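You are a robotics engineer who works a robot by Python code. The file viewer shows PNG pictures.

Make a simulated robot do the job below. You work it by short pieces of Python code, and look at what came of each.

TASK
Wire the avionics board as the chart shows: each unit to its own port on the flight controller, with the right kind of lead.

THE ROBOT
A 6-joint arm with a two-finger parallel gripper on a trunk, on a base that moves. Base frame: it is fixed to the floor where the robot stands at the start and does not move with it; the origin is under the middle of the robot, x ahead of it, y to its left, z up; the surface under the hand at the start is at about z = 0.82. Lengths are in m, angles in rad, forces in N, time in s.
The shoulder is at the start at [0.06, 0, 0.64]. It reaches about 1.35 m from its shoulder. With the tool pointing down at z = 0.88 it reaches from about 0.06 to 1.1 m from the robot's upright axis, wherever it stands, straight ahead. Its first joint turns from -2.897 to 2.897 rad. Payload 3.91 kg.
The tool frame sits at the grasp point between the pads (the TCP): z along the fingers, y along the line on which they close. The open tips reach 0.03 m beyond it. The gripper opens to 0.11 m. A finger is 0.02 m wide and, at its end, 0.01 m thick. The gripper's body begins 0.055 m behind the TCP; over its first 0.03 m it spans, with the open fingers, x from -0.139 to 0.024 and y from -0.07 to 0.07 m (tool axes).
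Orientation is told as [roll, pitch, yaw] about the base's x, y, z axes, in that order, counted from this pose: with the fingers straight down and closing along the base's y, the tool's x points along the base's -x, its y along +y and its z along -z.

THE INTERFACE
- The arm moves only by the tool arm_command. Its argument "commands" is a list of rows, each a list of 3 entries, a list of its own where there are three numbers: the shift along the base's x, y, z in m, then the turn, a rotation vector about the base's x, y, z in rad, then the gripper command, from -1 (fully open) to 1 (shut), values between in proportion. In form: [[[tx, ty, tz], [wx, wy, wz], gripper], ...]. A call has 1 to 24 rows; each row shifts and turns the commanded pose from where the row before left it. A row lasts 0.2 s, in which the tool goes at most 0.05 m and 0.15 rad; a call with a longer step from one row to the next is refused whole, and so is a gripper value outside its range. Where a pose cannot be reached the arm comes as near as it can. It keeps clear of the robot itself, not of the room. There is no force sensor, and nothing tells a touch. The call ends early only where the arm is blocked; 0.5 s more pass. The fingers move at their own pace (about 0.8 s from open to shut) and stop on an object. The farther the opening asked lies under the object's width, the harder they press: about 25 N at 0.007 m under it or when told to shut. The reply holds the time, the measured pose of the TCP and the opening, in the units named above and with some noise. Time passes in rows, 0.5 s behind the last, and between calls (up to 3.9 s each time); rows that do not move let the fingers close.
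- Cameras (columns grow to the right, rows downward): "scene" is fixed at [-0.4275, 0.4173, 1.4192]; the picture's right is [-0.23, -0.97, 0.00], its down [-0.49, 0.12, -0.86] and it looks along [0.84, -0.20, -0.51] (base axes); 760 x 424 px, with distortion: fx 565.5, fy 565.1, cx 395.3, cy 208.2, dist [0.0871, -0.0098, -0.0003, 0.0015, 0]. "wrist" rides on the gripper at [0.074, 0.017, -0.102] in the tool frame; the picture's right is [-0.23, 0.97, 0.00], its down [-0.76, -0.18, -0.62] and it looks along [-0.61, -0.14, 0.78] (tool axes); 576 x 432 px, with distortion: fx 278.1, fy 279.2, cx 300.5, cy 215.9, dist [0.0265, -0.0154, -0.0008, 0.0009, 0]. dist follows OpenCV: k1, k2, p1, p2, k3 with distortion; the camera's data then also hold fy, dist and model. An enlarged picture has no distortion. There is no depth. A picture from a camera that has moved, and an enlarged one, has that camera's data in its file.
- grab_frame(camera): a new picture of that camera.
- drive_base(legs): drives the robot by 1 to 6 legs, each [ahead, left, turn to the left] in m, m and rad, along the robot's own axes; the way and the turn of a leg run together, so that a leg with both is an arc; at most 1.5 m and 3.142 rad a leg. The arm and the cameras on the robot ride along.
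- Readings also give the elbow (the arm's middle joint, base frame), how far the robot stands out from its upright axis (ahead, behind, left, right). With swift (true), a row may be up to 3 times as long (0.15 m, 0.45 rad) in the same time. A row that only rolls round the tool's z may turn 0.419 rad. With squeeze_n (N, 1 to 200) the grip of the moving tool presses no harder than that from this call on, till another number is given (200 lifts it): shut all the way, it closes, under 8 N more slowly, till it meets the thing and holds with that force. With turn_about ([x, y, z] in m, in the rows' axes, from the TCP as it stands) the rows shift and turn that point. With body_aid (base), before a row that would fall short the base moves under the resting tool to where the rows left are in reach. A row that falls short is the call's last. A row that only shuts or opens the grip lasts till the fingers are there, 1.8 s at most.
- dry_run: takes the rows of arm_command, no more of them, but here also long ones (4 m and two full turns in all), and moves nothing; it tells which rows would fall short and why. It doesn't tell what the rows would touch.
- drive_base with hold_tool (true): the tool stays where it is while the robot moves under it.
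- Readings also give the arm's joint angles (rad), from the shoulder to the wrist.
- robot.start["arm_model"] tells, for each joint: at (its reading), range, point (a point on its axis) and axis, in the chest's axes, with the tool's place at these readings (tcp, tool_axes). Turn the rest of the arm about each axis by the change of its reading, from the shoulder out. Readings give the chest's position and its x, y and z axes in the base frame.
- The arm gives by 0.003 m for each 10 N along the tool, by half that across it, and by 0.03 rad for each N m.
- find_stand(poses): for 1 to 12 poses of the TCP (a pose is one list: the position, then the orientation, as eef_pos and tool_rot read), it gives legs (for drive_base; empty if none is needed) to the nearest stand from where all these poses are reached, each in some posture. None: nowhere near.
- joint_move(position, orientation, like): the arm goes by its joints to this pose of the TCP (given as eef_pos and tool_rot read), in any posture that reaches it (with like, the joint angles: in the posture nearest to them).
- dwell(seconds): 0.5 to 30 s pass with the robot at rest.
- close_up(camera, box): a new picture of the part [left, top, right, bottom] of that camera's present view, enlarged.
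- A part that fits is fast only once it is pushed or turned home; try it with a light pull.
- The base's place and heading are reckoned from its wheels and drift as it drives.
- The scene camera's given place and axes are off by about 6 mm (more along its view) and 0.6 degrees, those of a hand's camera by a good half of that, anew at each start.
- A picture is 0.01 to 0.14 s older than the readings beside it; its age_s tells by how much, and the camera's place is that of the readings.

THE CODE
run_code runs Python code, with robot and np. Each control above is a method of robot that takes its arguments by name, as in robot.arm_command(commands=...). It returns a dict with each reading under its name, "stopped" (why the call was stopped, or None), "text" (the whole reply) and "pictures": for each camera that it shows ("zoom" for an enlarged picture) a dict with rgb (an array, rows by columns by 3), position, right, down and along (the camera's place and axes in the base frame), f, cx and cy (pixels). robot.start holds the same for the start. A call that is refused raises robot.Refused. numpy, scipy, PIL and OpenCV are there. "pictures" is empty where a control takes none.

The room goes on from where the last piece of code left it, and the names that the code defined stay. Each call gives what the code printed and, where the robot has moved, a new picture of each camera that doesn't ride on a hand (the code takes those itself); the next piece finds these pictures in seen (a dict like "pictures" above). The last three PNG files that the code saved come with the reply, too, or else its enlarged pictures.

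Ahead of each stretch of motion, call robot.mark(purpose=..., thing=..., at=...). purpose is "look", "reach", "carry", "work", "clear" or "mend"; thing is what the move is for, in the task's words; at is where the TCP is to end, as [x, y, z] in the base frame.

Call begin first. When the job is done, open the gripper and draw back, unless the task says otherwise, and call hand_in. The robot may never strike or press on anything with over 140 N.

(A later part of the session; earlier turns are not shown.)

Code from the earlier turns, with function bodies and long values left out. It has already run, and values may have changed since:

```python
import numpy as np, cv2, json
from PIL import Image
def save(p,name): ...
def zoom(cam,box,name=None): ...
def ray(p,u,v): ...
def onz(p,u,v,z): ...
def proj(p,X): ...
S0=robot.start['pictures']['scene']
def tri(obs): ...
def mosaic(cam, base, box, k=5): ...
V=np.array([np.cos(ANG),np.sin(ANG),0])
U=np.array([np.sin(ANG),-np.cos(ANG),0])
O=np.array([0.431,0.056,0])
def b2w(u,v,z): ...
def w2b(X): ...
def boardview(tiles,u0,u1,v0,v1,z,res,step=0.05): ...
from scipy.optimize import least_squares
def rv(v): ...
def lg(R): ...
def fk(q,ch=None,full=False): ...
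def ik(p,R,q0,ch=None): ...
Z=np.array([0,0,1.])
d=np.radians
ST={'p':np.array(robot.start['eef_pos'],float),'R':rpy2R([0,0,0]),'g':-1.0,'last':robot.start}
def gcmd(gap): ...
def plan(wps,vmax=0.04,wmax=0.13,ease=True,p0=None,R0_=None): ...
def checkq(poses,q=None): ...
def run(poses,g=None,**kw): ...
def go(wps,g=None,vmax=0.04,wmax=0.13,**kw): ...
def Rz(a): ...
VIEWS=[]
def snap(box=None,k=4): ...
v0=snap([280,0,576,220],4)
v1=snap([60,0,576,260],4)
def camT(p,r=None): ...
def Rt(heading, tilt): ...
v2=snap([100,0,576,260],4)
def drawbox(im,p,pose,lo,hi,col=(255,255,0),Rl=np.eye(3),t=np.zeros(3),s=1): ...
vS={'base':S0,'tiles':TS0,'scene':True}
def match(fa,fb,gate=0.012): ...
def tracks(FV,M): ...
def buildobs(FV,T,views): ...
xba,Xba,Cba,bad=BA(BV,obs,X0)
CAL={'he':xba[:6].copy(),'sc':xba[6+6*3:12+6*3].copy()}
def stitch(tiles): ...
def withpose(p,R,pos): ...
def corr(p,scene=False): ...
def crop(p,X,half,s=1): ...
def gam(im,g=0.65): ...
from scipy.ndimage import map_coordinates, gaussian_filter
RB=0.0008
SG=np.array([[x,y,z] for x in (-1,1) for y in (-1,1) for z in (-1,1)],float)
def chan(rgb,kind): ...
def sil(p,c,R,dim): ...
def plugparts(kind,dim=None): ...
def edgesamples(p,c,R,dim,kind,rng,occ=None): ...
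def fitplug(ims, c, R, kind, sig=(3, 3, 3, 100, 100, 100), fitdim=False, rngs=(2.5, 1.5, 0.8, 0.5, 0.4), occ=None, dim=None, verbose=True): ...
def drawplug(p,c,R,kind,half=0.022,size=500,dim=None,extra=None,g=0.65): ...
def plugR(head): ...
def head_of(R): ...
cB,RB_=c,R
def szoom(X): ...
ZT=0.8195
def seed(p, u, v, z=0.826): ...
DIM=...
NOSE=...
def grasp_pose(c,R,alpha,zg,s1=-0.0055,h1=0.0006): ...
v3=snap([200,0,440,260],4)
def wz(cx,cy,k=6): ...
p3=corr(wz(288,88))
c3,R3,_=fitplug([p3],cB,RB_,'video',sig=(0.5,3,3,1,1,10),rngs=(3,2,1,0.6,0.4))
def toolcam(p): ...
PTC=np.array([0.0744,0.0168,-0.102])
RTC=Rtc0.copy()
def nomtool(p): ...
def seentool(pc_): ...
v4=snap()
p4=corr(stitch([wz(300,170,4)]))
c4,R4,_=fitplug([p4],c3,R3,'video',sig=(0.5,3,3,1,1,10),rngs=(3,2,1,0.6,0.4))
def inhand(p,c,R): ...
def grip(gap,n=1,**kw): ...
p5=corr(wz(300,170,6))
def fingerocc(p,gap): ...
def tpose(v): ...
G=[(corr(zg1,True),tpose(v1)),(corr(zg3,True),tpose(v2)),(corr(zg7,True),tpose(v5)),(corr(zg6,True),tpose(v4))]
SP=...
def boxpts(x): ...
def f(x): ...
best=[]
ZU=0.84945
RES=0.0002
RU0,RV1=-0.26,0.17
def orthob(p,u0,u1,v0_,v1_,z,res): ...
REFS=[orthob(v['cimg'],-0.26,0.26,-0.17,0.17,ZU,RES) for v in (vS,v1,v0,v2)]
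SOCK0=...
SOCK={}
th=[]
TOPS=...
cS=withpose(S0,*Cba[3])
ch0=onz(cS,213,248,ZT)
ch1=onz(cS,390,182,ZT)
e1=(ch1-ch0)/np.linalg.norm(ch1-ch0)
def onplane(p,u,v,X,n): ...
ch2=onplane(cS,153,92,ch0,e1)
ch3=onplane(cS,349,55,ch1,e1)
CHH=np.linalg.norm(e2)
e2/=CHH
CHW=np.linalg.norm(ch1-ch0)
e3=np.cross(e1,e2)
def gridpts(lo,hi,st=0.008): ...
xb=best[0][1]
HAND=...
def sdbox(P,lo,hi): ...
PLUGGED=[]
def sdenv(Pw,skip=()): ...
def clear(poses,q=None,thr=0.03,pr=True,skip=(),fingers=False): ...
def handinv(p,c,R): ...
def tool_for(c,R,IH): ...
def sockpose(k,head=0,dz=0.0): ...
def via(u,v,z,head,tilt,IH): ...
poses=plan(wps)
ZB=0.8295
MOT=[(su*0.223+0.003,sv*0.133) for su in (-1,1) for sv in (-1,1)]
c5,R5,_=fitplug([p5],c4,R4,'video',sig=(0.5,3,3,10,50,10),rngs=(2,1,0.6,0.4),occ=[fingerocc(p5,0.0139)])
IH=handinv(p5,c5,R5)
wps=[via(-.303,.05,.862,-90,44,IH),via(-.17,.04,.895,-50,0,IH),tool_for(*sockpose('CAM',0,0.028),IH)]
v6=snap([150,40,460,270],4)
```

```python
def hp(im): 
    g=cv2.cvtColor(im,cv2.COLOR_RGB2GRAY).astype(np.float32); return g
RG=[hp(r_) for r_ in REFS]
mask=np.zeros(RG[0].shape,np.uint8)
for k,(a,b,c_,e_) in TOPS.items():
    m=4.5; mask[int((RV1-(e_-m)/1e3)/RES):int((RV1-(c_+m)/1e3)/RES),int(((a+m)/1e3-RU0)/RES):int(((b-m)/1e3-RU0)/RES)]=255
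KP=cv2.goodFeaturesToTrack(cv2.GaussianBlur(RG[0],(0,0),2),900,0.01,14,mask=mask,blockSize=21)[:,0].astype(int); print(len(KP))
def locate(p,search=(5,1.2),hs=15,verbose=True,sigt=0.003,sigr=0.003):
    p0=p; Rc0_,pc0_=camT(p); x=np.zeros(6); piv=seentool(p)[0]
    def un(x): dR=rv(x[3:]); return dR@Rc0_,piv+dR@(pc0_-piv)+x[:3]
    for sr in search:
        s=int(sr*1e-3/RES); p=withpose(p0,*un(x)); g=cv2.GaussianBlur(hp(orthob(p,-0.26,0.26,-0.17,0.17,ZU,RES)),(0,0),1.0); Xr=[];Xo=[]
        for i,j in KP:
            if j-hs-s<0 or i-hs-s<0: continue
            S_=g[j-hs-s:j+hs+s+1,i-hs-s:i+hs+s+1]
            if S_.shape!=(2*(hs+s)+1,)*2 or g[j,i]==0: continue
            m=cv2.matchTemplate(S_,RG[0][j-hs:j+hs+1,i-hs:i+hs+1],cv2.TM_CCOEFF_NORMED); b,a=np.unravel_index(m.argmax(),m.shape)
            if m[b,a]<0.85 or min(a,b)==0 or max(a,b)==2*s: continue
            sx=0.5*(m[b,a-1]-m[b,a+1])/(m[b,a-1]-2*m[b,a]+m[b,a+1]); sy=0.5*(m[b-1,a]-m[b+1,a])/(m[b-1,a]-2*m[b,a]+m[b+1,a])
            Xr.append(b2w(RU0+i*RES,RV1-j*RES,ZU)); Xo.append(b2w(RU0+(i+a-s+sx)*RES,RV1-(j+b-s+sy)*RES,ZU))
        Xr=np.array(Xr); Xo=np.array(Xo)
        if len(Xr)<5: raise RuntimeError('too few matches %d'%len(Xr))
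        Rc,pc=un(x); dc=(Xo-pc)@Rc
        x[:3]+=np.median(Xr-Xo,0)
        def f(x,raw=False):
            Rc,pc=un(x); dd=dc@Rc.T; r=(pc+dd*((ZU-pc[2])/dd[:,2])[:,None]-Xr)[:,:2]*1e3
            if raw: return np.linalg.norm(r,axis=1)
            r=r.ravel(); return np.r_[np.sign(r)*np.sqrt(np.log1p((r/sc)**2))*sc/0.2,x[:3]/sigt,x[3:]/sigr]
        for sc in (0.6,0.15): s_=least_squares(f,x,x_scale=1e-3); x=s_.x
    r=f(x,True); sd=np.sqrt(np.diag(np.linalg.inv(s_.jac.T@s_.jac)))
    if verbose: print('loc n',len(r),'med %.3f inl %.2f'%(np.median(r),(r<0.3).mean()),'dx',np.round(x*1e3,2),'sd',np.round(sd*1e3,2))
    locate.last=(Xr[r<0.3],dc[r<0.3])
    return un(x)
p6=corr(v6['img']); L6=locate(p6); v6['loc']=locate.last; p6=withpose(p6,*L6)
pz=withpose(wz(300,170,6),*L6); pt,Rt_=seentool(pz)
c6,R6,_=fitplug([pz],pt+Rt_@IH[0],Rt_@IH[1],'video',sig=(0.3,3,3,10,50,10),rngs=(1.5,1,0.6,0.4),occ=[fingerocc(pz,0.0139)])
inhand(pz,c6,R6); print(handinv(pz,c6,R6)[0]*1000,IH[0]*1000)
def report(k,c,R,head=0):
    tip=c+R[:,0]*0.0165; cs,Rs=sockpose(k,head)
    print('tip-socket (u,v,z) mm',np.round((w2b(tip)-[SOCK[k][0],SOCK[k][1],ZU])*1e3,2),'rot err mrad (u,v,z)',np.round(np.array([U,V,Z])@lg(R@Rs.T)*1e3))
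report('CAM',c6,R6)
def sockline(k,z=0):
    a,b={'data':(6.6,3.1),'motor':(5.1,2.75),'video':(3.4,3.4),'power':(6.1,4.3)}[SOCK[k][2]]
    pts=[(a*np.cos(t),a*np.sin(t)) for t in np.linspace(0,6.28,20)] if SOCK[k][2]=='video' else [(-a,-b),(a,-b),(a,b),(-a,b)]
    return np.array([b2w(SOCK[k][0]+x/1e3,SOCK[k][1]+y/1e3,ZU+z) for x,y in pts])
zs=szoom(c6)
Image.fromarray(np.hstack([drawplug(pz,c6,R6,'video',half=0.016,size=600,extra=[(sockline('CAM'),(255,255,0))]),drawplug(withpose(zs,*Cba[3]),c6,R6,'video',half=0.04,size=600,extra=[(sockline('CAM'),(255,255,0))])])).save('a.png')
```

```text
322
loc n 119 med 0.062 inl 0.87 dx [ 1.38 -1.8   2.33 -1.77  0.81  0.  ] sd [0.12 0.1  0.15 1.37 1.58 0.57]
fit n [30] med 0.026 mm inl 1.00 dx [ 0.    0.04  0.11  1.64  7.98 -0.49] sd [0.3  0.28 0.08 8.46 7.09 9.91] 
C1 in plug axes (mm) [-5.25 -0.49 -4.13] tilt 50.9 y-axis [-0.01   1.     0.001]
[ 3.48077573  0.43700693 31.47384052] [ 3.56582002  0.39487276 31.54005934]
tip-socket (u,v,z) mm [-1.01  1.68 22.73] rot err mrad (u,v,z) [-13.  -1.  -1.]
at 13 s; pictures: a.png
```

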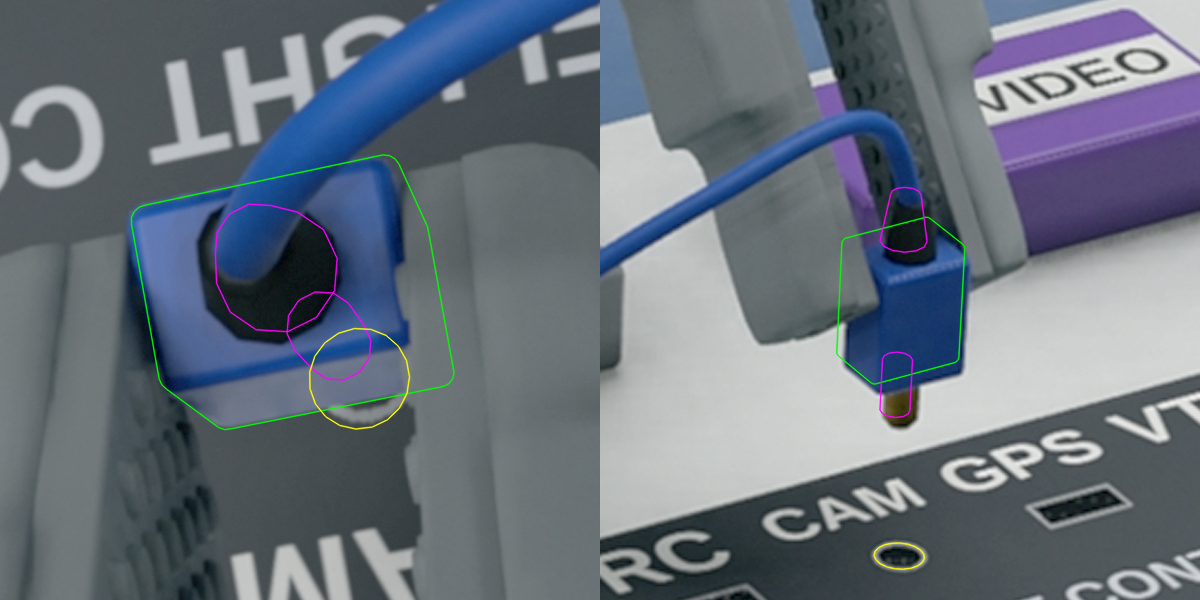

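```python
RREL=0.0036
def ringsamples(p,c,R,dim,kind,rng):
    view=(p['position']-c)@R; view/=np.linalg.norm(view)
    if view[0]>-0.85: return []
    key='_v'+kind
    if key not in p: p[key]=gaussian_filter(np.log(p['rgb'].max(2).astype(np.float32)+15),0.7)
    ch=p[key]; out=[]; pxmm=p['f']/((c-p['position'])@p['along'])*1e-3; rng=max(2.5,rng*pxmm); cc=proj(p,c+R@[-dim[0]/2,0,0])[0]
    for a in np.linspace(0,2*np.pi,36,endpoint=False):
        e=np.array([0,np.cos(a),np.sin(a)])
        if -view[0]*0.21+e@view<-0.02: continue
        q=proj(p,c+R@(np.array([-dim[0]/2,0,0])+RREL*e))[0]; n=(q-cc)/np.linalg.norm(q-cc); k=np.arange(-rng-1,rng+1.01,0.5); pts=q+k[:,None]*n
        pr=map_coordinates(ch,[pts[:,1],pts[:,0]],order=1); gq=gaussian_filter(np.gradient(pr)*2,1.0); m=2+np.argmax(gq[2:-2])
        if gq[m]<0.08 or gq[m]<gq[m-1] or gq[m]<gq[m+1]: continue
        den=gq[m-1]-2*gq[m]+gq[m+1]; kk=k[m]+(0.25*(gq[m-1]-gq[m+1])/den if den<0 else 0); out.append((e,n,q+kk*n,pxmm))
    return out
def fitplug(ims,c,R,kind,sig=(3,3,3,100,100,100),fitdim=False,rngs=(2.5,1.5,0.8,0.5,0.4),occ=None,dim=None,verbose=True,ring=True):
    c0,R0_=np.array(c,float),np.array(R); dim0=np.array(dim or DIM[kind]); x=np.zeros(10); sg=np.r_[sig,[(fitdim if fitdim is not True else 2) if fitdim else 1e-3]*3,0.3]
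    def un(x): return c0+R0_@x[:3]*1e-3,R0_@rv(x[3:6]*1e-3),dim0+x[6:9]*1e-3
    for rng in rngs:
        E=[edgesamples(p,*un(x),kind,rng,occ[k] if occ else None) for k,p in enumerate(ims)]
        A=[[np.array([e[m] for e in Ek]) for m in range(6)] for Ek in E]
        E2=[ringsamples(p,*un(x),kind,rng) if ring and rng<=1.5 else [] for p in ims]; A2=[[np.array([e[m] for e in Ek]) for m in range(4)] for Ek in E2]
        def f(x,raw=False):
            c,R,dim=un(x); P=c+(SG*(dim/2-RB))@R.T; r=[np.zeros(1)]
            for p,(i,j,s,n,q,pm),(e,n2,q2,pm2) in zip(ims,A,A2):
                if len(i):
                    X=P[i]*(1-s[:,None])+P[j]*s[:,None]; dep=(X-p['position'])@p['along']
                    r.append((((proj(p,X)-q)*n).sum(1)+RB*p['f']/dep)/pm)
                if len(e): r.append(((proj(p,c+(np.array([-dim[0]/2,0,0])+(RREL+x[9]*1e-3)*e)@R.T)-q2)*n2).sum(1)/pm2)
            r=np.concatenate(r)
            if raw: return r
            sc=max(0.12,rng*0.25); return np.r_[np.sign(r)*np.sqrt(np.log1p((r/sc)**2))*sc/0.25,x/sg]
        s=least_squares(f,x,x_scale=np.minimum(sg,[1,1,1,50,50,50,1,1,1,1])); x=s.x
    r=f(x,True); sd=np.sqrt(np.diag(np.linalg.inv(s.jac.T@s.jac)))
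    if verbose: print('fit n',[len(e) for e in E],[len(e) for e in E2],'med %.3f'%np.median(abs(r)),'inl %.2f'%(abs(r)<0.25).mean(),'dx',np.round(x[:6],2),'sd',np.round(sd[:6],2),'dr %.2f'%x[9],('dim',np.round(un(x)[2]*1000,2)) if fitdim else '')
    return un(x)
def plugparts(kind,dim=None):
    dim=dim or DIM[kind]; n=NOSE[kind]; a=np.linspace(0,2*np.pi,12,endpoint=False); L=dim[0]/2
    ring=lambda x,r: np.stack([np.full(12,x),r*np.cos(a),r*np.sin(a)],1)
    nose=np.vstack([ring(L,n[1]/2),ring(L+n[0],n[1]/2)]) if kind=='video' else SG*np.array(n)/2+[L+n[0]/2,0,0]
    return nose,np.vstack([ring(-L,RREL),ring(-L-0.0075,0.0022)])
def szoom(X):
    u,v=proj(cS,X)[0]; u=np.clip(u,63,760-64); v=np.clip(v,35,424-36)
    return withpose(zoom('scene',[u-63,v-35,u+63,v+35]),*Cba[3])
def fingerocc2(p,pose,gap,sides=(1,-1)):
    pt,Rt_=pose; out=[]
    for sg in sides:
        C=np.array([[x,sg*y,z] for x in (-.01,.01) for y in (gap/2,gap/2+.01) for z in (-.03,.03)])
        out.append(cv2.convexHull(proj(p,pt+C@Rt_.T).astype(np.float32)))
    return out
zs=withpose(zs,*Cba[3])
occ=[fingerocc2(pz,(pt,Rt_),0.0139,(1,)),fingerocc2(zs,(pt-Z*0.001,Rt_),0.0139,(1,))]
c6b,R6b,dim=fitplug([pz,zs],c6,R6,'video',sig=(3,3,3,10,50,10),rngs=(1.5,1,0.6,0.4),occ=occ,fitdim=0.5)
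inhand(pz,c6b,R6b); report('CAM',c6b,R6b)
Image.fromarray(np.hstack([drawplug(pz,c6b,R6b,'video',half=0.014,size=600,dim=dim),drawplug(zs,c6b,R6b,'video',half=0.025,size=600,dim=dim)])).save('a.png')
```

```text
fit n [43, 70] [28, 0] med 0.056 inl 0.89 dx [  1.81  -0.83  -0.36  -0.85 -23.31  -5.98] sd [0.09 0.06 0.05 8.39 8.89 6.61] dr 0.13 ('dim', array([17.98, 13.32,  9.39]))
C1 in plug axes (mm) [-7.15  0.3  -3.61] tilt 49.6 y-axis [-0.016  1.     0.002]
tip-socket (u,v,z) mm [-0.08  1.68 20.92] rot err mrad (u,v,z) [10. -7. -0.]
at 13 s; pictures: a.png
```

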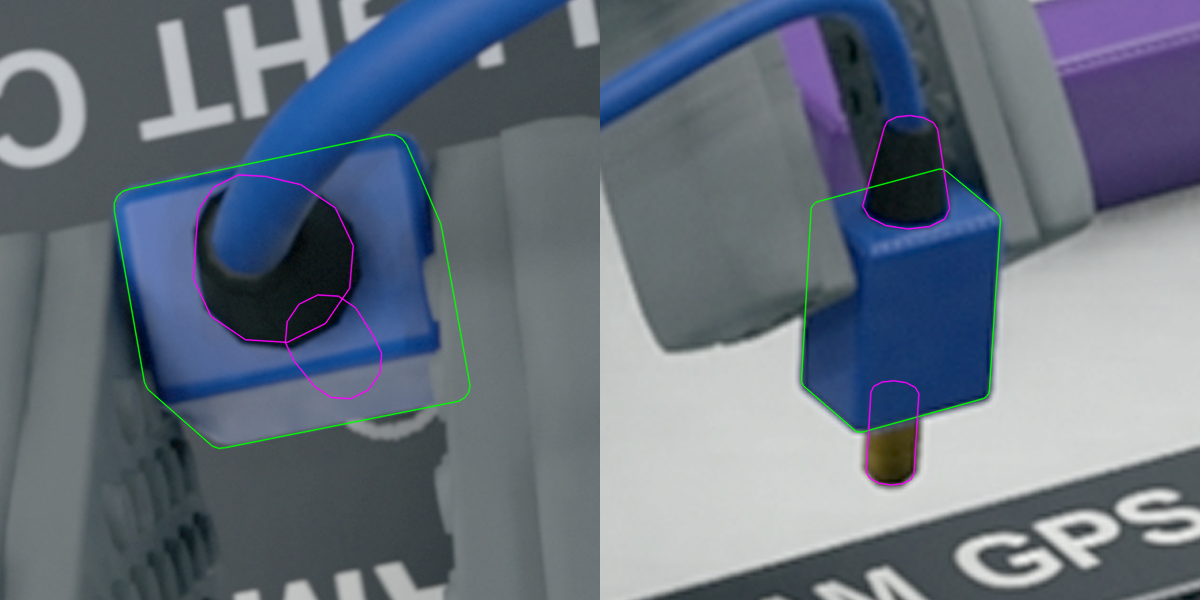

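```python
DIM['video']=[0.018,0.0134,0.0094]
def moveplug(c,R,c2,R2,vmax=0.012,rot=True,**kw):
    # rigid move of the commanded pose that takes the plug from (c,R) to (c2,R2); cp = plug as seen, ST pose assumed to map to seen tool pose
    dR=R2@R.T if rot else np.eye(3)
    arm=ST['R']@IH[0]
    p=ST['p']+arm+(c2-c)-dR@arm
    return go([(p,dR@ST['R'])],vmax=vmax,**kw)
IH=handinv(pz,c6b,R6b)
cs,Rs=sockpose('CAM',0,0.0075+0.002)
tip=c6b+R6b[:,0]*0.0165; tgt=b2w(*SOCK['CAM'][:2],ZU+0.002)
r=go([(ST['p']+tgt-tip,ST['R'])],vmax=0.012)
def measure(k,kind,head=0,scene=True,box=(150,40,460,270),sig=(0.5,3,3,5,30,5),img=True):
    global IH
    v=snap(list(box),4); v['img']=stitch(v['tiles']); L=locate(corr(v['img'])); v['loc']=locate.last; v['L']=L
    pz=withpose(wz(300,170,6),*L); pt,Rt_=seentool(pz); c,R=pt+Rt_@IH[0],Rt_@IH[1]; w=DIM[kind][1]
    ims=[pz]; occ=[fingerocc2(pz,(pt,Rt_),w,(1,))]; zs=szoom(c)
    if scene:
        side=1 if (zs['position']-pt)@Rt_[:,1]>0 else -1
        ims.append(zs); occ.append(fingerocc2(zs,(pt-Z*0.001,Rt_),w,(side,)))
    c,R,_=fitplug(ims,c,R,kind,sig=sig,rngs=(1.5,1,0.6,0.4),occ=occ)
    inhand(pz,c,R); report(k,c,R,head); IH=handinv(pz,c,R)
    if img: Image.fromarray(np.hstack([drawplug(pz,c,R,kind,half=0.016,size=450,extra=[(sockline(k),(255,255,0))]),drawplug(zs,c,R,kind,half=0.03,size=450,extra=[(sockline(k),(255,255,0))])])).save('m.png')
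    v['pz']=pz; v['zs']=zs; v['plug']=(c,R)
    return c,R
c7,R7=measure('CAM','video')
```

```text
t 14.3 b [-24.3  41.  890.8] dp [ 0.2 -0.7  1.2] dR [-0.003  0.005  0.002] gap 0.0132 q [-0.22, -0.037, 0.0, 2.033, 0.0, 1.838, -0.016] stopped None
loc n 120 med 0.057 inl 0.86 dx [ 1.3  -1.82  2.65 -0.91  1.51 -0.86] sd [0.09 0.08 0.13 1.38 1.48 0.57]
fit n [48, 69] [28, 0] med 0.070 inl 0.90 dx [ 0.26  0.14 -0.01 -0.74  3.42  0.77] sd [0.08 0.05 0.04 4.75 6.02 4.13] dr 0.04 
C1 in plug axes (mm) [-7.39  0.17 -3.62] tilt 49.8 y-axis [-0.016  1.     0.003]
tip-socket (u,v,z) mm [ 0.84 -0.94  2.1 ] rot err mrad (u,v,z) [ 6. -6.  0.]
at 15 s; pictures: scene, m.png
```

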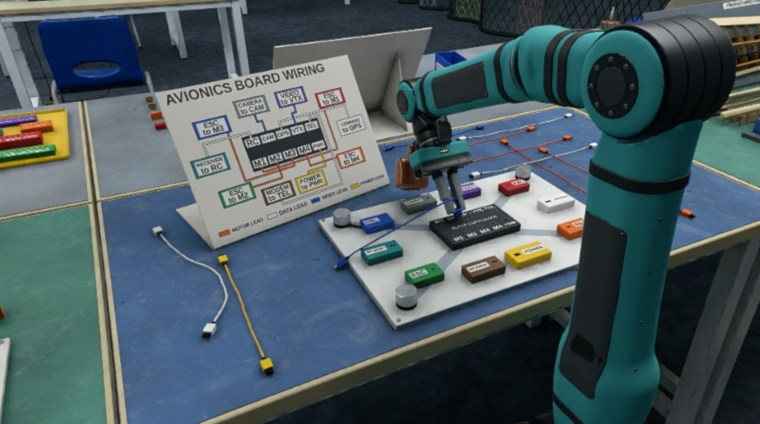

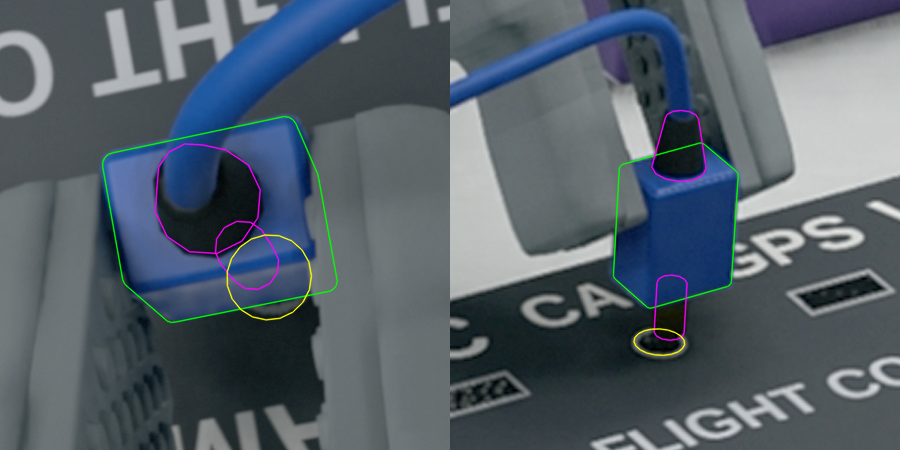

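```python
def camerr():
    w=robot.grab_frame(camera='wrist')['pictures']['wrist']; pt,Rt_=nomtool(w)
    tipe=(pt+Rt_@[0,0,0.045])-(ST['p']+ST['R']@[0,0,0.045])
    print('tip cam-cmd (u,v,z)',np.round(np.array([U,V,Z])@tipe*1e3,2),'rot',np.round(np.array([U,V,Z])@lg(Rt_@ST['R'].T)*1e3,1)); return w
for v in VIEWS[-2:]:
    pt,Rt_=nomtool(v['base']); print(np.round(np.array([U,V,Z])@((pt+Rt_@[0,0,0.045])-(v['cmd'][0]+v['cmd'][1]@[0,0,0.045]))*1e3,2),np.round(np.array([U,V,Z])@lg(Rt_@v['cmd'][1].T)*1e3,1),v['read']['chest axes'][2])
tip=c7+R7[:,0]*0.0165; tgt=b2w(*SOCK['CAM'][:2],ZU+0.0008)
r=go([(ST['p']+tgt-tip,ST['R'])],vmax=0.012); w=camerr()
c8,R8=measure('CAM','video')
```

```text
[-2.15 -0.54  1.04] [-4.1  0.9  0.7] [0.0025, 0.0004, 1.0]
[-1.09 -1.38  0.99] [-4.3 -0.3  1. ] [0.0027, 0.0004, 1.0]
t 15.1 b [-25.8  41.2 889.4] dp [-0.7 -0.2  1.1] dR [-0.001  0.005  0.002] gap 0.0132 q [-0.22, -0.035, 0.0, 2.033, 0.002, 1.834, -0.014] stopped None
tip cam-cmd (u,v,z) [-1.67 -1.94  1.14] rot [-6.3  1.3  1. ]
loc n 120 med 0.057 inl 0.85 dx [ 2.05 -2.48  2.27 -0.93  0.74 -1.4 ] sd [0.09 0.08 0.13 1.36 1.47 0.58]
fit n [46, 68] [28, 0] med 0.076 inl 0.91 dx [-0.21  0.06  0.08 -0.51 -1.9   0.61] sd [0.08 0.05 0.04 4.77 6.04 4.17] dr 0.02 
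C1 in plug axes (mm) [-7.19  0.12 -3.69] tilt 49.7 y-axis [-0.015  1.     0.004]
tip-socket (u,v,z) mm [0.17 0.07 0.67] rot err mrad (u,v,z) [ 7. -5.  0.]
at 15 s; pictures: scene, m.png
```

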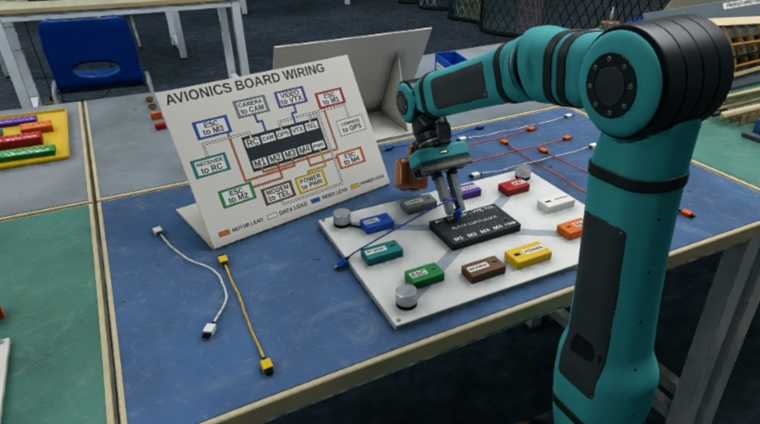

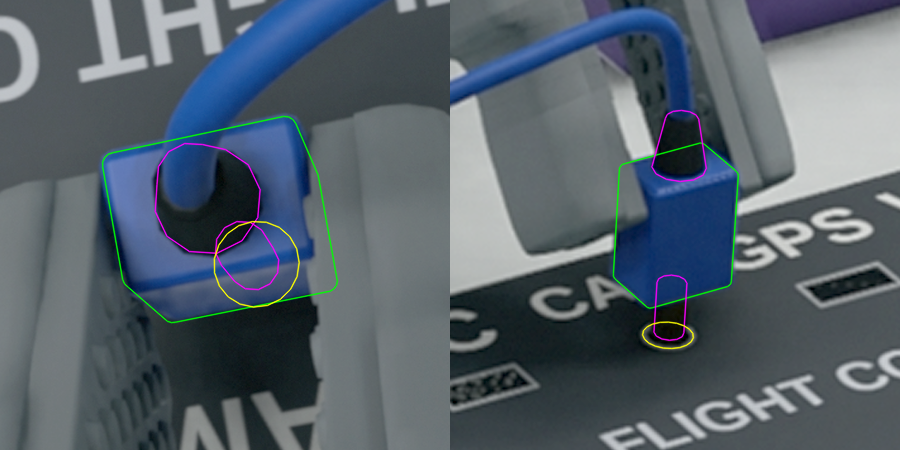

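```python
robot.mark(purpose='work',thing='push the video lead plug home in the CAM port',at=[float(x) for x in ST['p']-Z*0.0095])
r=go([(ST['p']-Z*0.0095-0.0001*U,ST['R'])],vmax=0.004)
c9,R9=measure('CAM','video',sig=(1.5,3,3,10,60,10))
```

```text
t 16.2 b [-26.1  40.2 882.2] dp [-1.7 -0.2  3.4] dR [-0.002  0.01  -0.002] gap 0.0132 q [-0.22, -0.028, 0.0, 2.04, 0.002, 1.826, -0.014] stopped None
loc n 120 med 0.056 inl 0.88 dx [ 1.23 -2.39  2.36 -1.06  1.25 -2.38] sd [0.08 0.07 0.13 1.4  1.42 0.58]
fit n [48, 65] [30, 0] med 0.072 inl 0.81 dx [-0.1  -0.03 -0.01  0.63 -0.03  3.43] sd [0.07 0.06 0.04 8.12 5.9  6.76] dr 0.04 
C1 in plug axes (mm) [-7.09  0.17 -3.68] tilt 49.7 y-axis [-0.012  1.     0.003]
tip-socket (u,v,z) mm [ 0.04 -0.03 -5.54] rot err mrad (u,v,z) [ 3. -1. -1.]
at 16 s; pictures: scene, m.png
```

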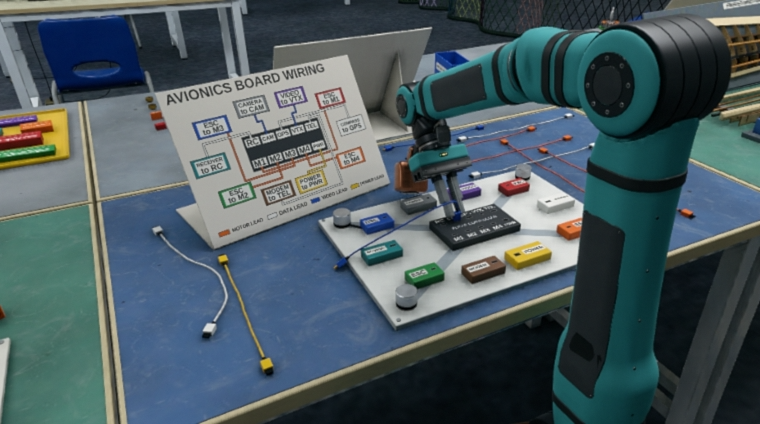

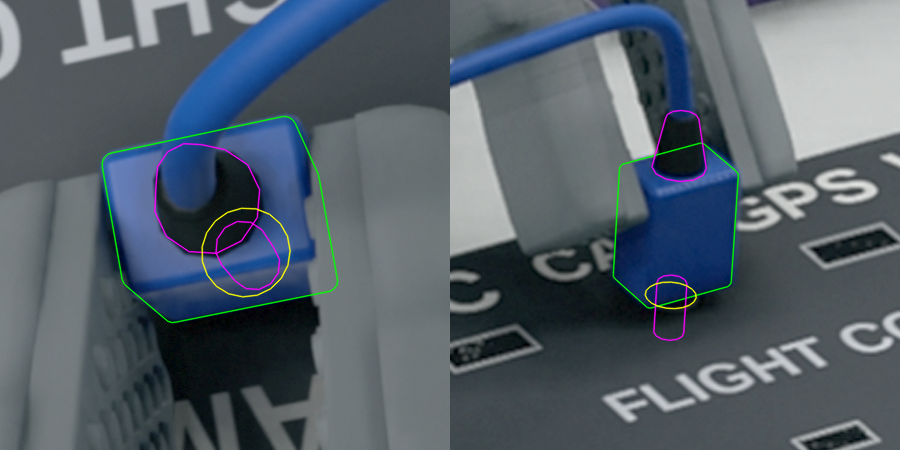

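```python
r=go([(ST['p']-Z*0.003,ST['R'])],vmax=0.004)
c10,R10=measure('CAM','video',sig=(1.5,3,3,10,60,10))
```

```text
t 16.6 b [-25.7  39.7 882.1] dp [-2.1 -0.7  6.3] dR [-0.002  0.01  -0.002] gap 0.0132 q [-0.22, -0.026, 0.0, 2.042, 0.002, 1.822, -0.014] stopped None
loc n 120 med 0.055 inl 0.87 dx [ 2.2  -1.51  1.56 -0.35 -0.55 -1.59] sd [0.07 0.07 0.13 1.4  1.41 0.59]
fit n [48, 68] [29, 0] med 0.083 inl 0.80 dx [ 0.27  0.02 -0.08  1.45  4.47  3.2 ] sd [0.08 0.06 0.04 8.32 5.97 7.03] dr 0.04 
C1 in plug axes (mm) [-7.34  0.17 -3.63] tilt 50.0 y-axis [-0.008  1.     0.002]
tip-socket (u,v,z) mm [-0.05 -0.23 -7.66] rot err mrad (u,v,z) [-2.  2. -3.]
at 17 s; pictures: scene, m.png
```

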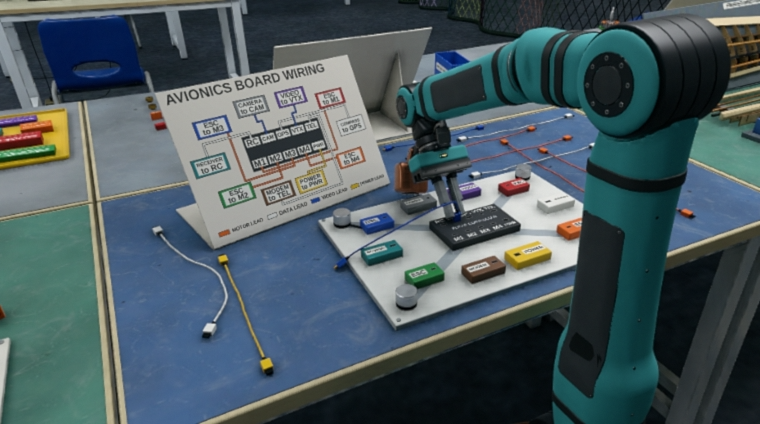

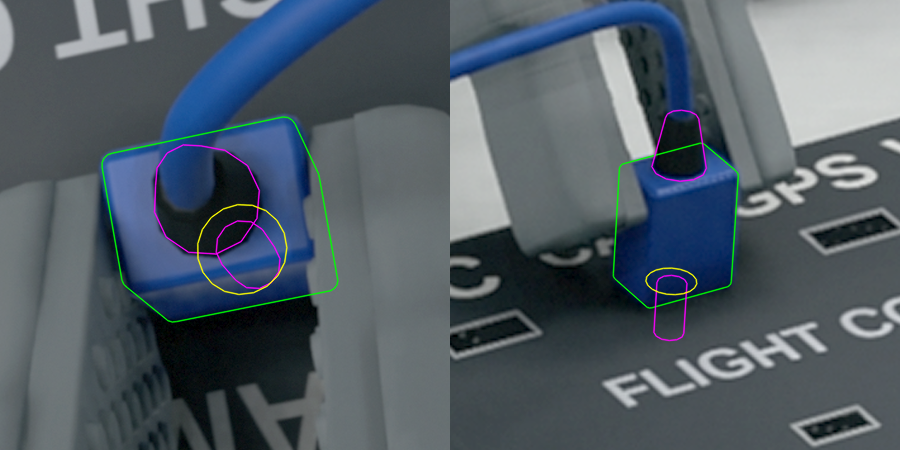

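```python
r=go([(ST['p']-Z*0.0015,ST['R'])],vmax=0.004)
c11,R11=measure('CAM','video',sig=(1.5,3,3,10,60,10),img=False)
r=go([(ST['p']+Z*0.0075,ST['R'])],vmax=0.004)
c12,R12=measure('CAM','video',sig=(1.5,3,3,10,60,10))
```

```text
t 16.9 b [-25.8  39.7 882.1] dp [-2.1 -0.6  7.8] dR [-0.003  0.009 -0.001] gap 0.0132 q [-0.22, -0.026, 0.0, 2.042, 0.002, 1.822, -0.012] stopped None
loc n 118 med 0.056 inl 0.88 dx [ 2.14 -1.55  1.48 -0.03 -0.78 -1.61] sd [0.07 0.07 0.13 1.41 1.41 0.59]
fit n [47, 68] [29, 0] med 0.083 inl 0.80 dx [-0.05  0.03  0.02  0.82  0.03  1.59] sd [0.08 0.06 0.04 8.37 5.95 6.92] dr 0.03 
C1 in plug axes (mm) [-7.29  0.15 -3.64] tilt 50.0 y-axis [-0.007  1.     0.001]
tip-socket (u,v,z) mm [-0.1  -0.22 -7.64] rot err mrad (u,v,z) [-3.  3. -4.]
t 17.6 b [-26.   39.6 882.2] dp [-2.3 -0.5  0.4] dR [-0.003  0.003  0.004] gap 0.0132 q [-0.222, -0.03, 0.0, 2.044, 0.0, 1.819, -0.012] stopped None
loc n 117 med 0.057 inl 0.88 dx [ 2.08 -2.35  2.39 -1.06  1.97 -1.29] sd [0.08 0.07 0.13 1.42 1.43 0.6 ]
fit n [48, 68] [29, 0] med 0.084 inl 0.81 dx [ 0.02 -0.02 -0.01  0.43  0.51  0.52] sd [0.07 0.06 0.04 8.35 5.98 7.  ] dr 0.03 
C1 in plug axes (mm) [-7.31  0.16 -3.63] tilt 50.0 y-axis [-0.006  1.     0.   ]
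tip-socket (u,v,z) mm [-0.17 -0.21 -7.63] rot err mrad (u,v,z) [ 2.  1. -2.]
at 18 s; pictures: scene, m.png
```

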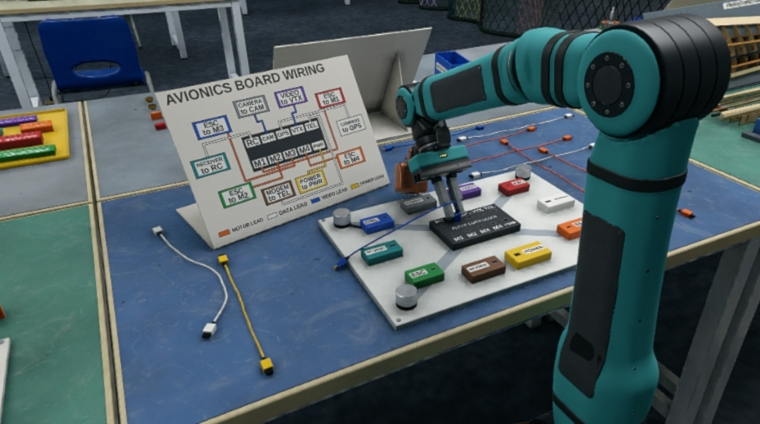

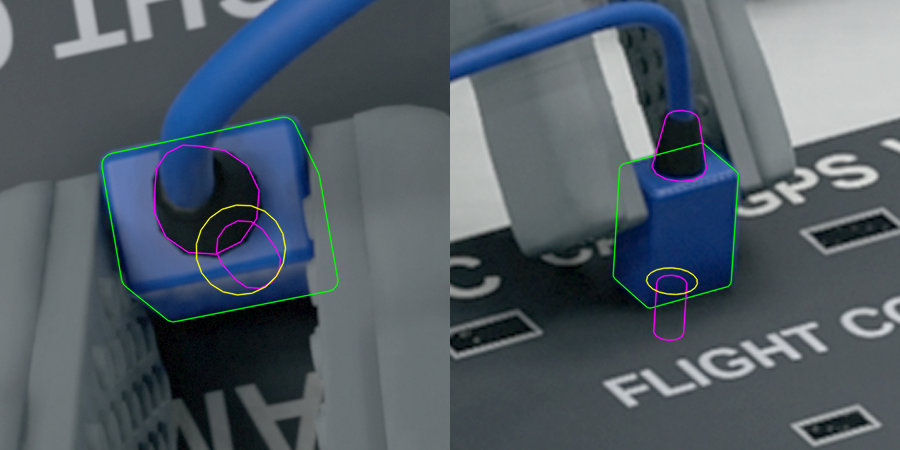

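```python
PLUGGED=['CAM']
zs=szoom(b2w(-.26,.03,.83)); save(zs,'a.png')
print(w2b(onz(zs,375,212,0.83)))
for v in VIEWS[6:]:
    if 'L' in v:
        pt,Rt_=seentool(withpose(v['base'],*v['L'])); print(np.round(np.array([U,V,Z])@((pt+Rt_@[0,0,0.045])-(v['cmd'][0]+v['cmd'][1]@[0,0,0.045]))*1e3,2),np.round(np.array([U,V,Z])@lg(Rt_@v['cmd'][1].T)*1e3,1))
zc=zoom('scene',[370,140,496,210],'b.png')
```

```text
[-0.26136566  0.03041292  0.83      ]
[0.01 0.86 2.62] [-5.6 -0.7  0.1]
[0.25 0.83 2.29] [-7.2  0.6 -0.4]
[0.25 0.76 5.5 ] [-10.7   0.6  -0.6]
[0.23 0.72 6.66] [-11.8   0.2  -1.1]
[0.23 0.72 8.14] [-12.7  -0.4  -1.3]
[0.15 0.72 0.64] [-7.1 -2.3  1. ]
at 18 s; pictures: a.png, b.png
```

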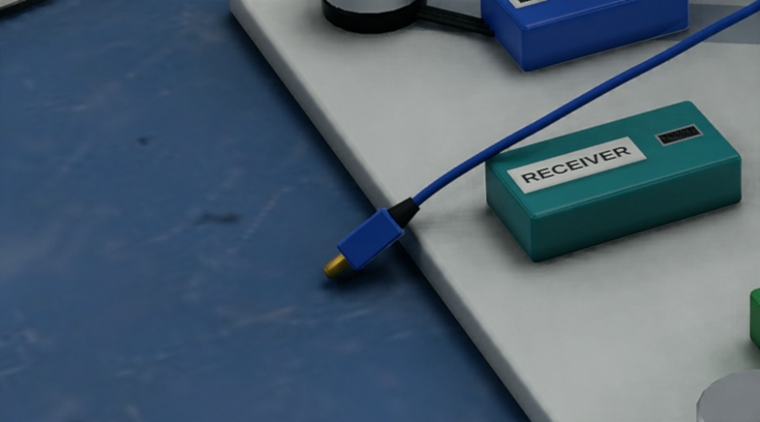

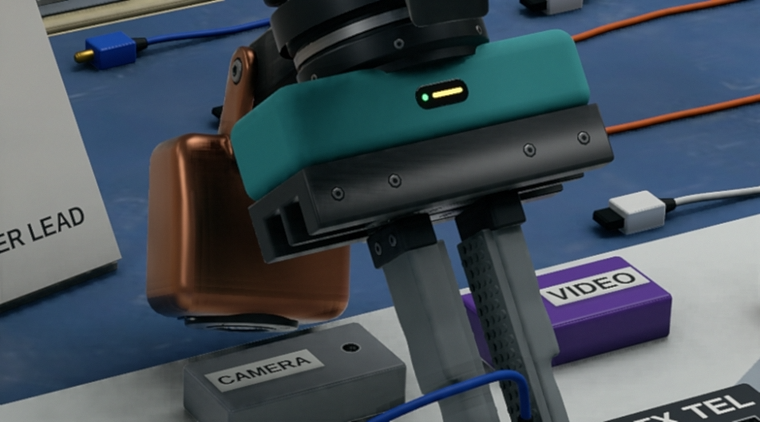

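```python
vv=VIEWS[-1]; ptl=seentool(withpose(vv['base'],*vv['L']))
G=G[:3]+[(withpose(zc,*Cba[3]),(ptl[0]-Z*0.001,ptl[1]))]
SP=SP[:3]+[np.array([(170,139),(152,155),(149,200),(148,290),(158,313),(335,320),(350,300),(350,255),(215,136)])]
best=[]
for y0 in (0,0.02):
    for rz in (-0.3,0,0.3):
        s=least_squares(f,[-0.11,y0,-0.085,-0.2,0,rz,0.035,0.06,0.06],x_scale=[.01]*3+[.1]*3+[.01]*3); best.append((s.cost,s.x))
best.sort(key=lambda a:a[0]); xb=best[0][1]; print(best[0]); print(np.round((xb[:3]+(SG*xb[6:9]/2)@rv(xb[3:6]).T)*1000))
outs=[]
for p,ps in G:
    im=np.ascontiguousarray(gam(p['rgb'])); drawbox(im,p,ps,-xb[6:9]/2,xb[6:9]/2,Rl=rv(xb[3:6]),t=xb[:3]); drawbox(im,p,ps,[-.024,-.058,-.095],[.024,.058,-.053],(0,255,0))
    outs.append(im[:420])
Image.fromarray(cv2.resize(np.vstack([np.hstack(outs[:2]),np.hstack(outs[2:])]),None,fx=0.75,fy=0.75,interpolation=cv2.INTER_AREA)).save('a.png')
def plugR3(head,pitch=0,roll=0): return plugR(head)@rv([0,d(pitch),0])@rv([d(roll),0,0])
def angs(R): 
    h=head_of(R); pit=np.degrees(np.arcsin(-R[2,0])); M_=plugR3(h,pit).T@R; return np.round([h,pit,np.degrees(np.arctan2(M_[2,1],M_[1,1]))],1)
ims=[]
for roll in (0,90):
    c=onz(zs,370,238,0.831); c,R,_=fitplug([zs],c,plugR3(92,25,roll),'video',sig=(2,2,2,300,200,100),rngs=(3,2,1.5,1,0.6,0.4)); print(w2b(c)*1000,angs(R)); ims.append(drawplug(zs,c,R,'video'))
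Image.fromarray(np.hstack(ims)).save('b.png')
```

```text
(np.float64(8.040404912239559), array([-0.11331032,  0.01307733, -0.08135047, -0.2634761 , -0.19408646,  0.01845051,  0.03862513,  0.06447092,  0.06142293]))
[[-127.  -27. -106.]
 [-138.  -11.  -48.]
 [-126.   35. -122.]
 [-138.   51.  -64.]
 [ -89.  -25.  -98.]
 [-101.   -9.  -40.]
 [ -88.   37. -115.]
 [-100.   53.  -57.]]
fit n [75] [0] med 0.047 inl 0.86 dx [  0.14  -0.    -0.02 684.64  39.3   57.03] sd [ 0.12  1.5   1.31  7.94 10.84 18.81] dr 0.00 
[-268.369344     17.42944133  830.91776744] [96.2 25.9 41. ]
fit n [75] [0] med 0.046 inl 0.88 dx [   0.12   -0.06   -0.04 -814.68   68.03    8.56] sd [ 0.12  1.31  1.5   7.83 11.87 17.27] dr 0.00 
[-268.33437079   17.39235087  830.88928034] [96.1 26.  45.1]
at 18 s; pictures: a.png, b.png
```

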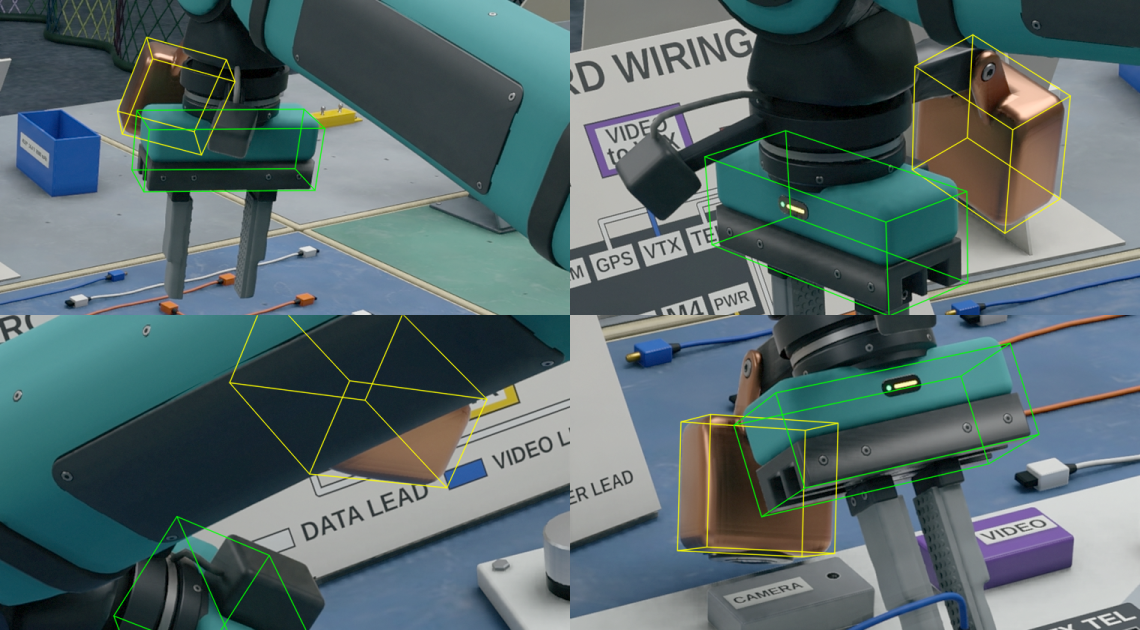

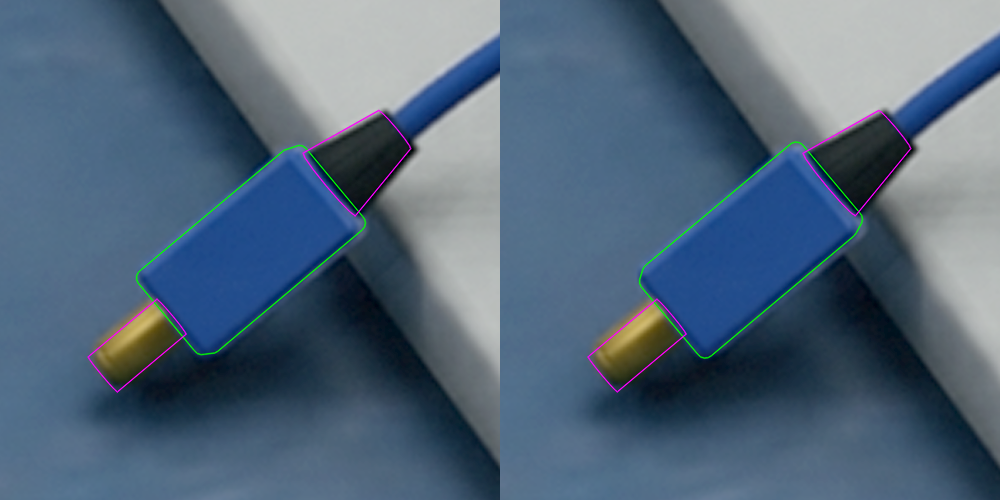

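```python
HAND['copper']=xb[:3]+np.vstack([gridpts(-xb[6:9]/2+0.002,xb[6:9]/2-0.002,0.007),gridpts([-.013,-.013,xb[8]/2],[.013,.013,xb[8]/2+0.003],0.007)])@rv(xb[3:6]).T
q=crop(vv['zs'],vv['plug'][0]+Z*0.01,100,3.5); im=np.ascontiguousarray(gam(q['rgb']))
for sg in (1,-1): drawbox(im,q,ptl,[-.01,sg*.0066,0.004],[.01,sg*.0166,.03])
Image.fromarray(im).save('a.png')
c2,R2=c,R
c2,R2,_=fitplug([zs],c2,plugR3(96,26,43),'video',sig=(1,1,1,10,50,50),rngs=(1,0.6,0.4))
def grasp3(c,Rp,rel,s1=-0.0045,h1=-0.0045):
    # Rp: plug axes as the hand should take them; rel: 90 - angle between fingers and nose
    a=d(rel); z=Rp[:,0]*np.sin(a)-Rp[:,2]*np.cos(a); x=-(Rp[:,0]*np.cos(a)+Rp[:,2]*np.sin(a)); Rt_=np.stack([x,np.cross(z,x),z],1)
    return c+Rp@[s1,0,h1]-Rt_@[0.01,0,0.03],Rt_
hh,pit,_=angs(R2)
pg,Rg=grasp3(c2,plugR3(hh,pit,0),64,-0.003,-0.005)
clear([(pg,Rg)],fingers=True)
wps=[(ST['p']-ST['R'][:,2]*0.035,ST['R'],0.02),(b2w(-.11,.04,.965),Rt(45,0)),(pg+Z*0.04-0.012*plugR(hh)[:,0],Rg)]
poses=plan(wps); print(len(poses)); clear(poses,fingers=True,skip=('plug_CAM',)); print(checkq(poses)[1])
```

```text
fit n [66] [0] med 0.090 inl 0.81 dx [ -0.01   0.11  -0.09  -0.11 -11.83  -2.06] sd [ 0.12  1.    0.08  9.98 11.5  17.37] dr 0.00 
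clear: fingers/board 6@0, fingers/table 8@0, fingers/RECEIVER 11@0 | q [-0.46 -0.23  0.    2.28  0.75  1.13 -1.79]
20
clear: fingers/FC 10@0, copper/board 15@0, copper/CAMERA 18@0, copper/table 22@0, fingers/RECEIVER 25@19 | q [-0.43 -0.26  0.    2.23  0.72  1.21 -1.75]
[2.4293799  1.14305883 0.33974843 2.13922253 0.14667203 1.25611173]
at 18 s; pictures: a.png
```

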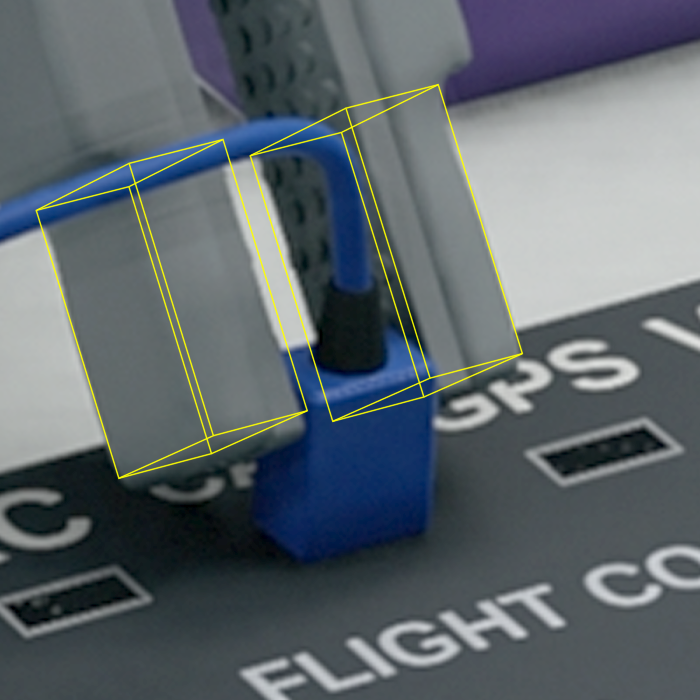

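```python
he_old=CAL['he'].copy(); TOFF_old=np.array([-0.0026,0.00078,0.0017])
Rtc_old=RTC@rv(he_old[3:]); ptc_old=PTC+RTC@he_old[:3]
TIPC=Rtc_old.T@(np.array([0.0,0,0.03])+TOFF_old-ptc_old)     # fingertip middle in camera axes
DATA=[(v['base'],c_) for v,c_ in zip((v0,v1,v2),Cba[:3])]+[(v['base'],v['L']) for v in VIEWS if 'L' in v][:3]+[(v6['base'],L6)]
PD=[(v3['base'],camT(p3)[0].T@(c3-p3['position']),cB),(v4['base'],camT(p4)[0].T@(c4-p4['position']),cB)]
def camcorr(base,x):
    R,pos=camT(base); pos=pos+R@x[:3]; R=R@rv(x[3:6]); Gr=rv(x[9:12]); return Gr@R,O+[0,0,0.85]+Gr@(pos-O-[0,0,0.85])+x[6:9]
def fcal(x):
    r=[]
    for b,(Rl,pl) in DATA:
        R,pos=camcorr(b,x); r+=list(((pos+R@TIPC)-(pl+Rl@TIPC))/0.0006)+list(lg(R@Rl.T)/0.002)
    for b,xc,cw in PD:
        R,pos=camcorr(b,x); r+=list((pos+R@xc-cw)/np.array([0.001,0.002,0.0006]))
    r+=list((PTC+RTC@x[:3]+RTC@rv(x[3:6])@TIPC-[0,0,0.03])/0.0002)
    return np.r_[r,x[3:6]/0.006,x[9:12]/0.003]
s=least_squares(fcal,np.r_[he_old,np.zeros(6)],x_scale=1e-3); XC=s.x; print(np.round(XC*1e3,2)); print(np.round(s.fun[:6*len(DATA)].reshape(-1,6),1),np.round(s.fun[6*len(DATA):],1))
def corr(p,scene=False):
    return withpose(p,*Cba[3]) if scene else withpose(p,*camcorr(p,XC))
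def seentool(p):
    Rc,pc=camT(p); R=Rc@(RTC@rv(XC[3:6])).T; return pc+Rc@TIPC-R@[0,0,0.03],R
for v in VIEWS[1:]:
    p=withpose(v['base'],*v['L']) if 'L' in v else corr(v['base']); pt,Rt_=seentool(p)
    print(np.round(np.array([U,V,Z])@((pt+Rt_@[0,0,0.03])-(v['cmd'][0]+v['cmd'][1]@[0,0,0.03]))*1e3,2),np.round(np.array([U,V,Z])@lg(Rt_@v['cmd'][1].T)*1e3,1))
```

```text
[ 0.02 -0.98 -0.34  0.53 -3.27 -0.46  2.27 -0.9  -0.73 -0.9   0.08  0.85]
[[ 0.2 -2.5  2.2  0.  -0.5  0.4]
 [-0.8 -1.3  1.2  0.9  0.8  0.3]
 [ 0.   1.4  0.9 -0.   0.2 -1.2]
 [ 0.3 -0.  -1.2 -0.1 -0.2  0.1]
 [-0.9  1.1 -0.4 -0.  -0.   0.3]
 [ 0.5  0.9 -0.5  0.  -0.3  0.8]
 [ 0.2  0.1 -0.5  0.4 -0.1 -0.4]] [ 0.3  0.7 -1.1  0.4  0.6 -0.6 -0.3  0.3  0.6  0.1 -0.5 -0.1 -0.3  0.   0.3]
[1.68 1.37 0.86] [-1.5  2.3  2.9]
[ 0.4   1.81 -0.91] [-3.  -0.7 -1.8]
[0.44 1.07 0.98] [-0.2  2.1  0.2]
[1.03 0.73 1.46] [-0.4  1.1 -1.5]
[0.91 0.54 1.31] [-1.5  0.3 -1.5]
[-0.84  1.45  0.11] [-4.4  0.   1.5]
[0.15 0.45 0.75] [-5.  -0.8  1.7]
[0.41 0.44 0.4 ] [-6.6  0.5  1.2]
[0.41 0.4  3.58] [-10.1   0.5   1. ]
[0.39 0.37 4.73] [-11.2   0.2   0.5]
[0.39 0.38 6.2 ] [-12.1  -0.4   0.4]
[ 0.27  0.32 -1.25] [-6.4 -2.3  2.6]
at 18 s; pictures: none, as the robot has not moved
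```

```python
EOFF=0.0005*U+0.0008*V+0.0007*Z
robot.mark(purpose='clear',thing='video lead plug in the CAM port',at=[float(x) for x in ST['p']-ST['R'][:,2]*0.035])
r=grip(0.021)
robot.mark(purpose='reach',thing='other plug of the video lead',at=[float(x) for x in pg])
wps=[(ST['p']-ST['R'][:,2]*0.035,ST['R'],0.02),(b2w(-.11,.04,.965),Rt(45,0)),(pg+Z*0.035-0.012*plugR(hh)[:,0],Rg)]
poses=plan(wps); r=run(poses,[gcmd(0.021)]*4+[gcmd(0.032)]*(len(poses)-4))
def lookplug(c,R,kind,sig,scene=True,rngs=(3,2,1,0.6,0.4),name='m.png',loc=False,gap=None):
    v=snap(); base=corr(v['base']); u_,v_=proj(base,c)[0]; pz=corr(wz(u_,v_,5)); zs=szoom(c)
    if loc:
        v['tiles']=mosaic('wrist',v['base'],loc,4); v['img']=stitch(v['tiles']); L=locate(corr(v['img'])); pz=withpose(pz,*L); v['L']=L
    pose=seentool(pz); gap=gap or ST['last']['finger_gap']
    occ=[fingerocc2(pz,pose,gap,(1,)),fingerocc2(zs,pose,gap,(1 if (zs['position']-pose[0])@pose[1][:,1]>0 else -1,))]
    c,R,_=fitplug([pz,zs] if scene else [pz],c,R,kind,sig=sig,rngs=rngs,occ=occ)
    print('plug',np.round(w2b(c)*1000,1),angs(R)); inhand(pz,c,R)
    Image.fromarray(np.hstack([drawplug(pz,c,R,kind,half=0.024,size=450),drawplug(zs,c,R,kind,half=0.03,size=450)])).save(name)
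    v['pz']=pz; v['zs']=zs; v['plug']=(c,R); return c,R,pz
c3,R3,pz=lookplug(c2,R2,'video',(2,2,2,200,100,100))
save(VIEWS[-1]['base'],'a.png')
```

```text
t 18.1 b [-27.   40.4 883.4] dp [-1.7  0.7  1.6] dR [-0.004 -0.001  0.003] gap 0.0211 q [-0.223, -0.033, 0.0, 2.042, 0.0, 1.82, -0.012] stopped None
t 22.7 b [-242.2   19.   892.4] dp [-1.1  1.2 -0. ] dR [ 0.001 -0.006 -0.001] gap 0.0323 q [-0.44, -0.265, 0.0, 2.236, 0.726, 1.19, -1.749] stopped None
fit n [62, 64] [28, 0] med 0.111 inl 0.92 dx [   0.05    0.96   -0.22    0.66  -21.16 -101.66] sd [0.1  0.05 0.04 8.17 5.61 5.86] dr -0.02 
plug [-268.5   16.4  831.3] [89.6 28.5 40.1]
C1 in plug axes (mm) [-28.83  11.08  16.06] tilt 69.5 y-axis [-0.089  0.727 -0.681]
at 23 s; pictures: scene, m.png, a.png
```

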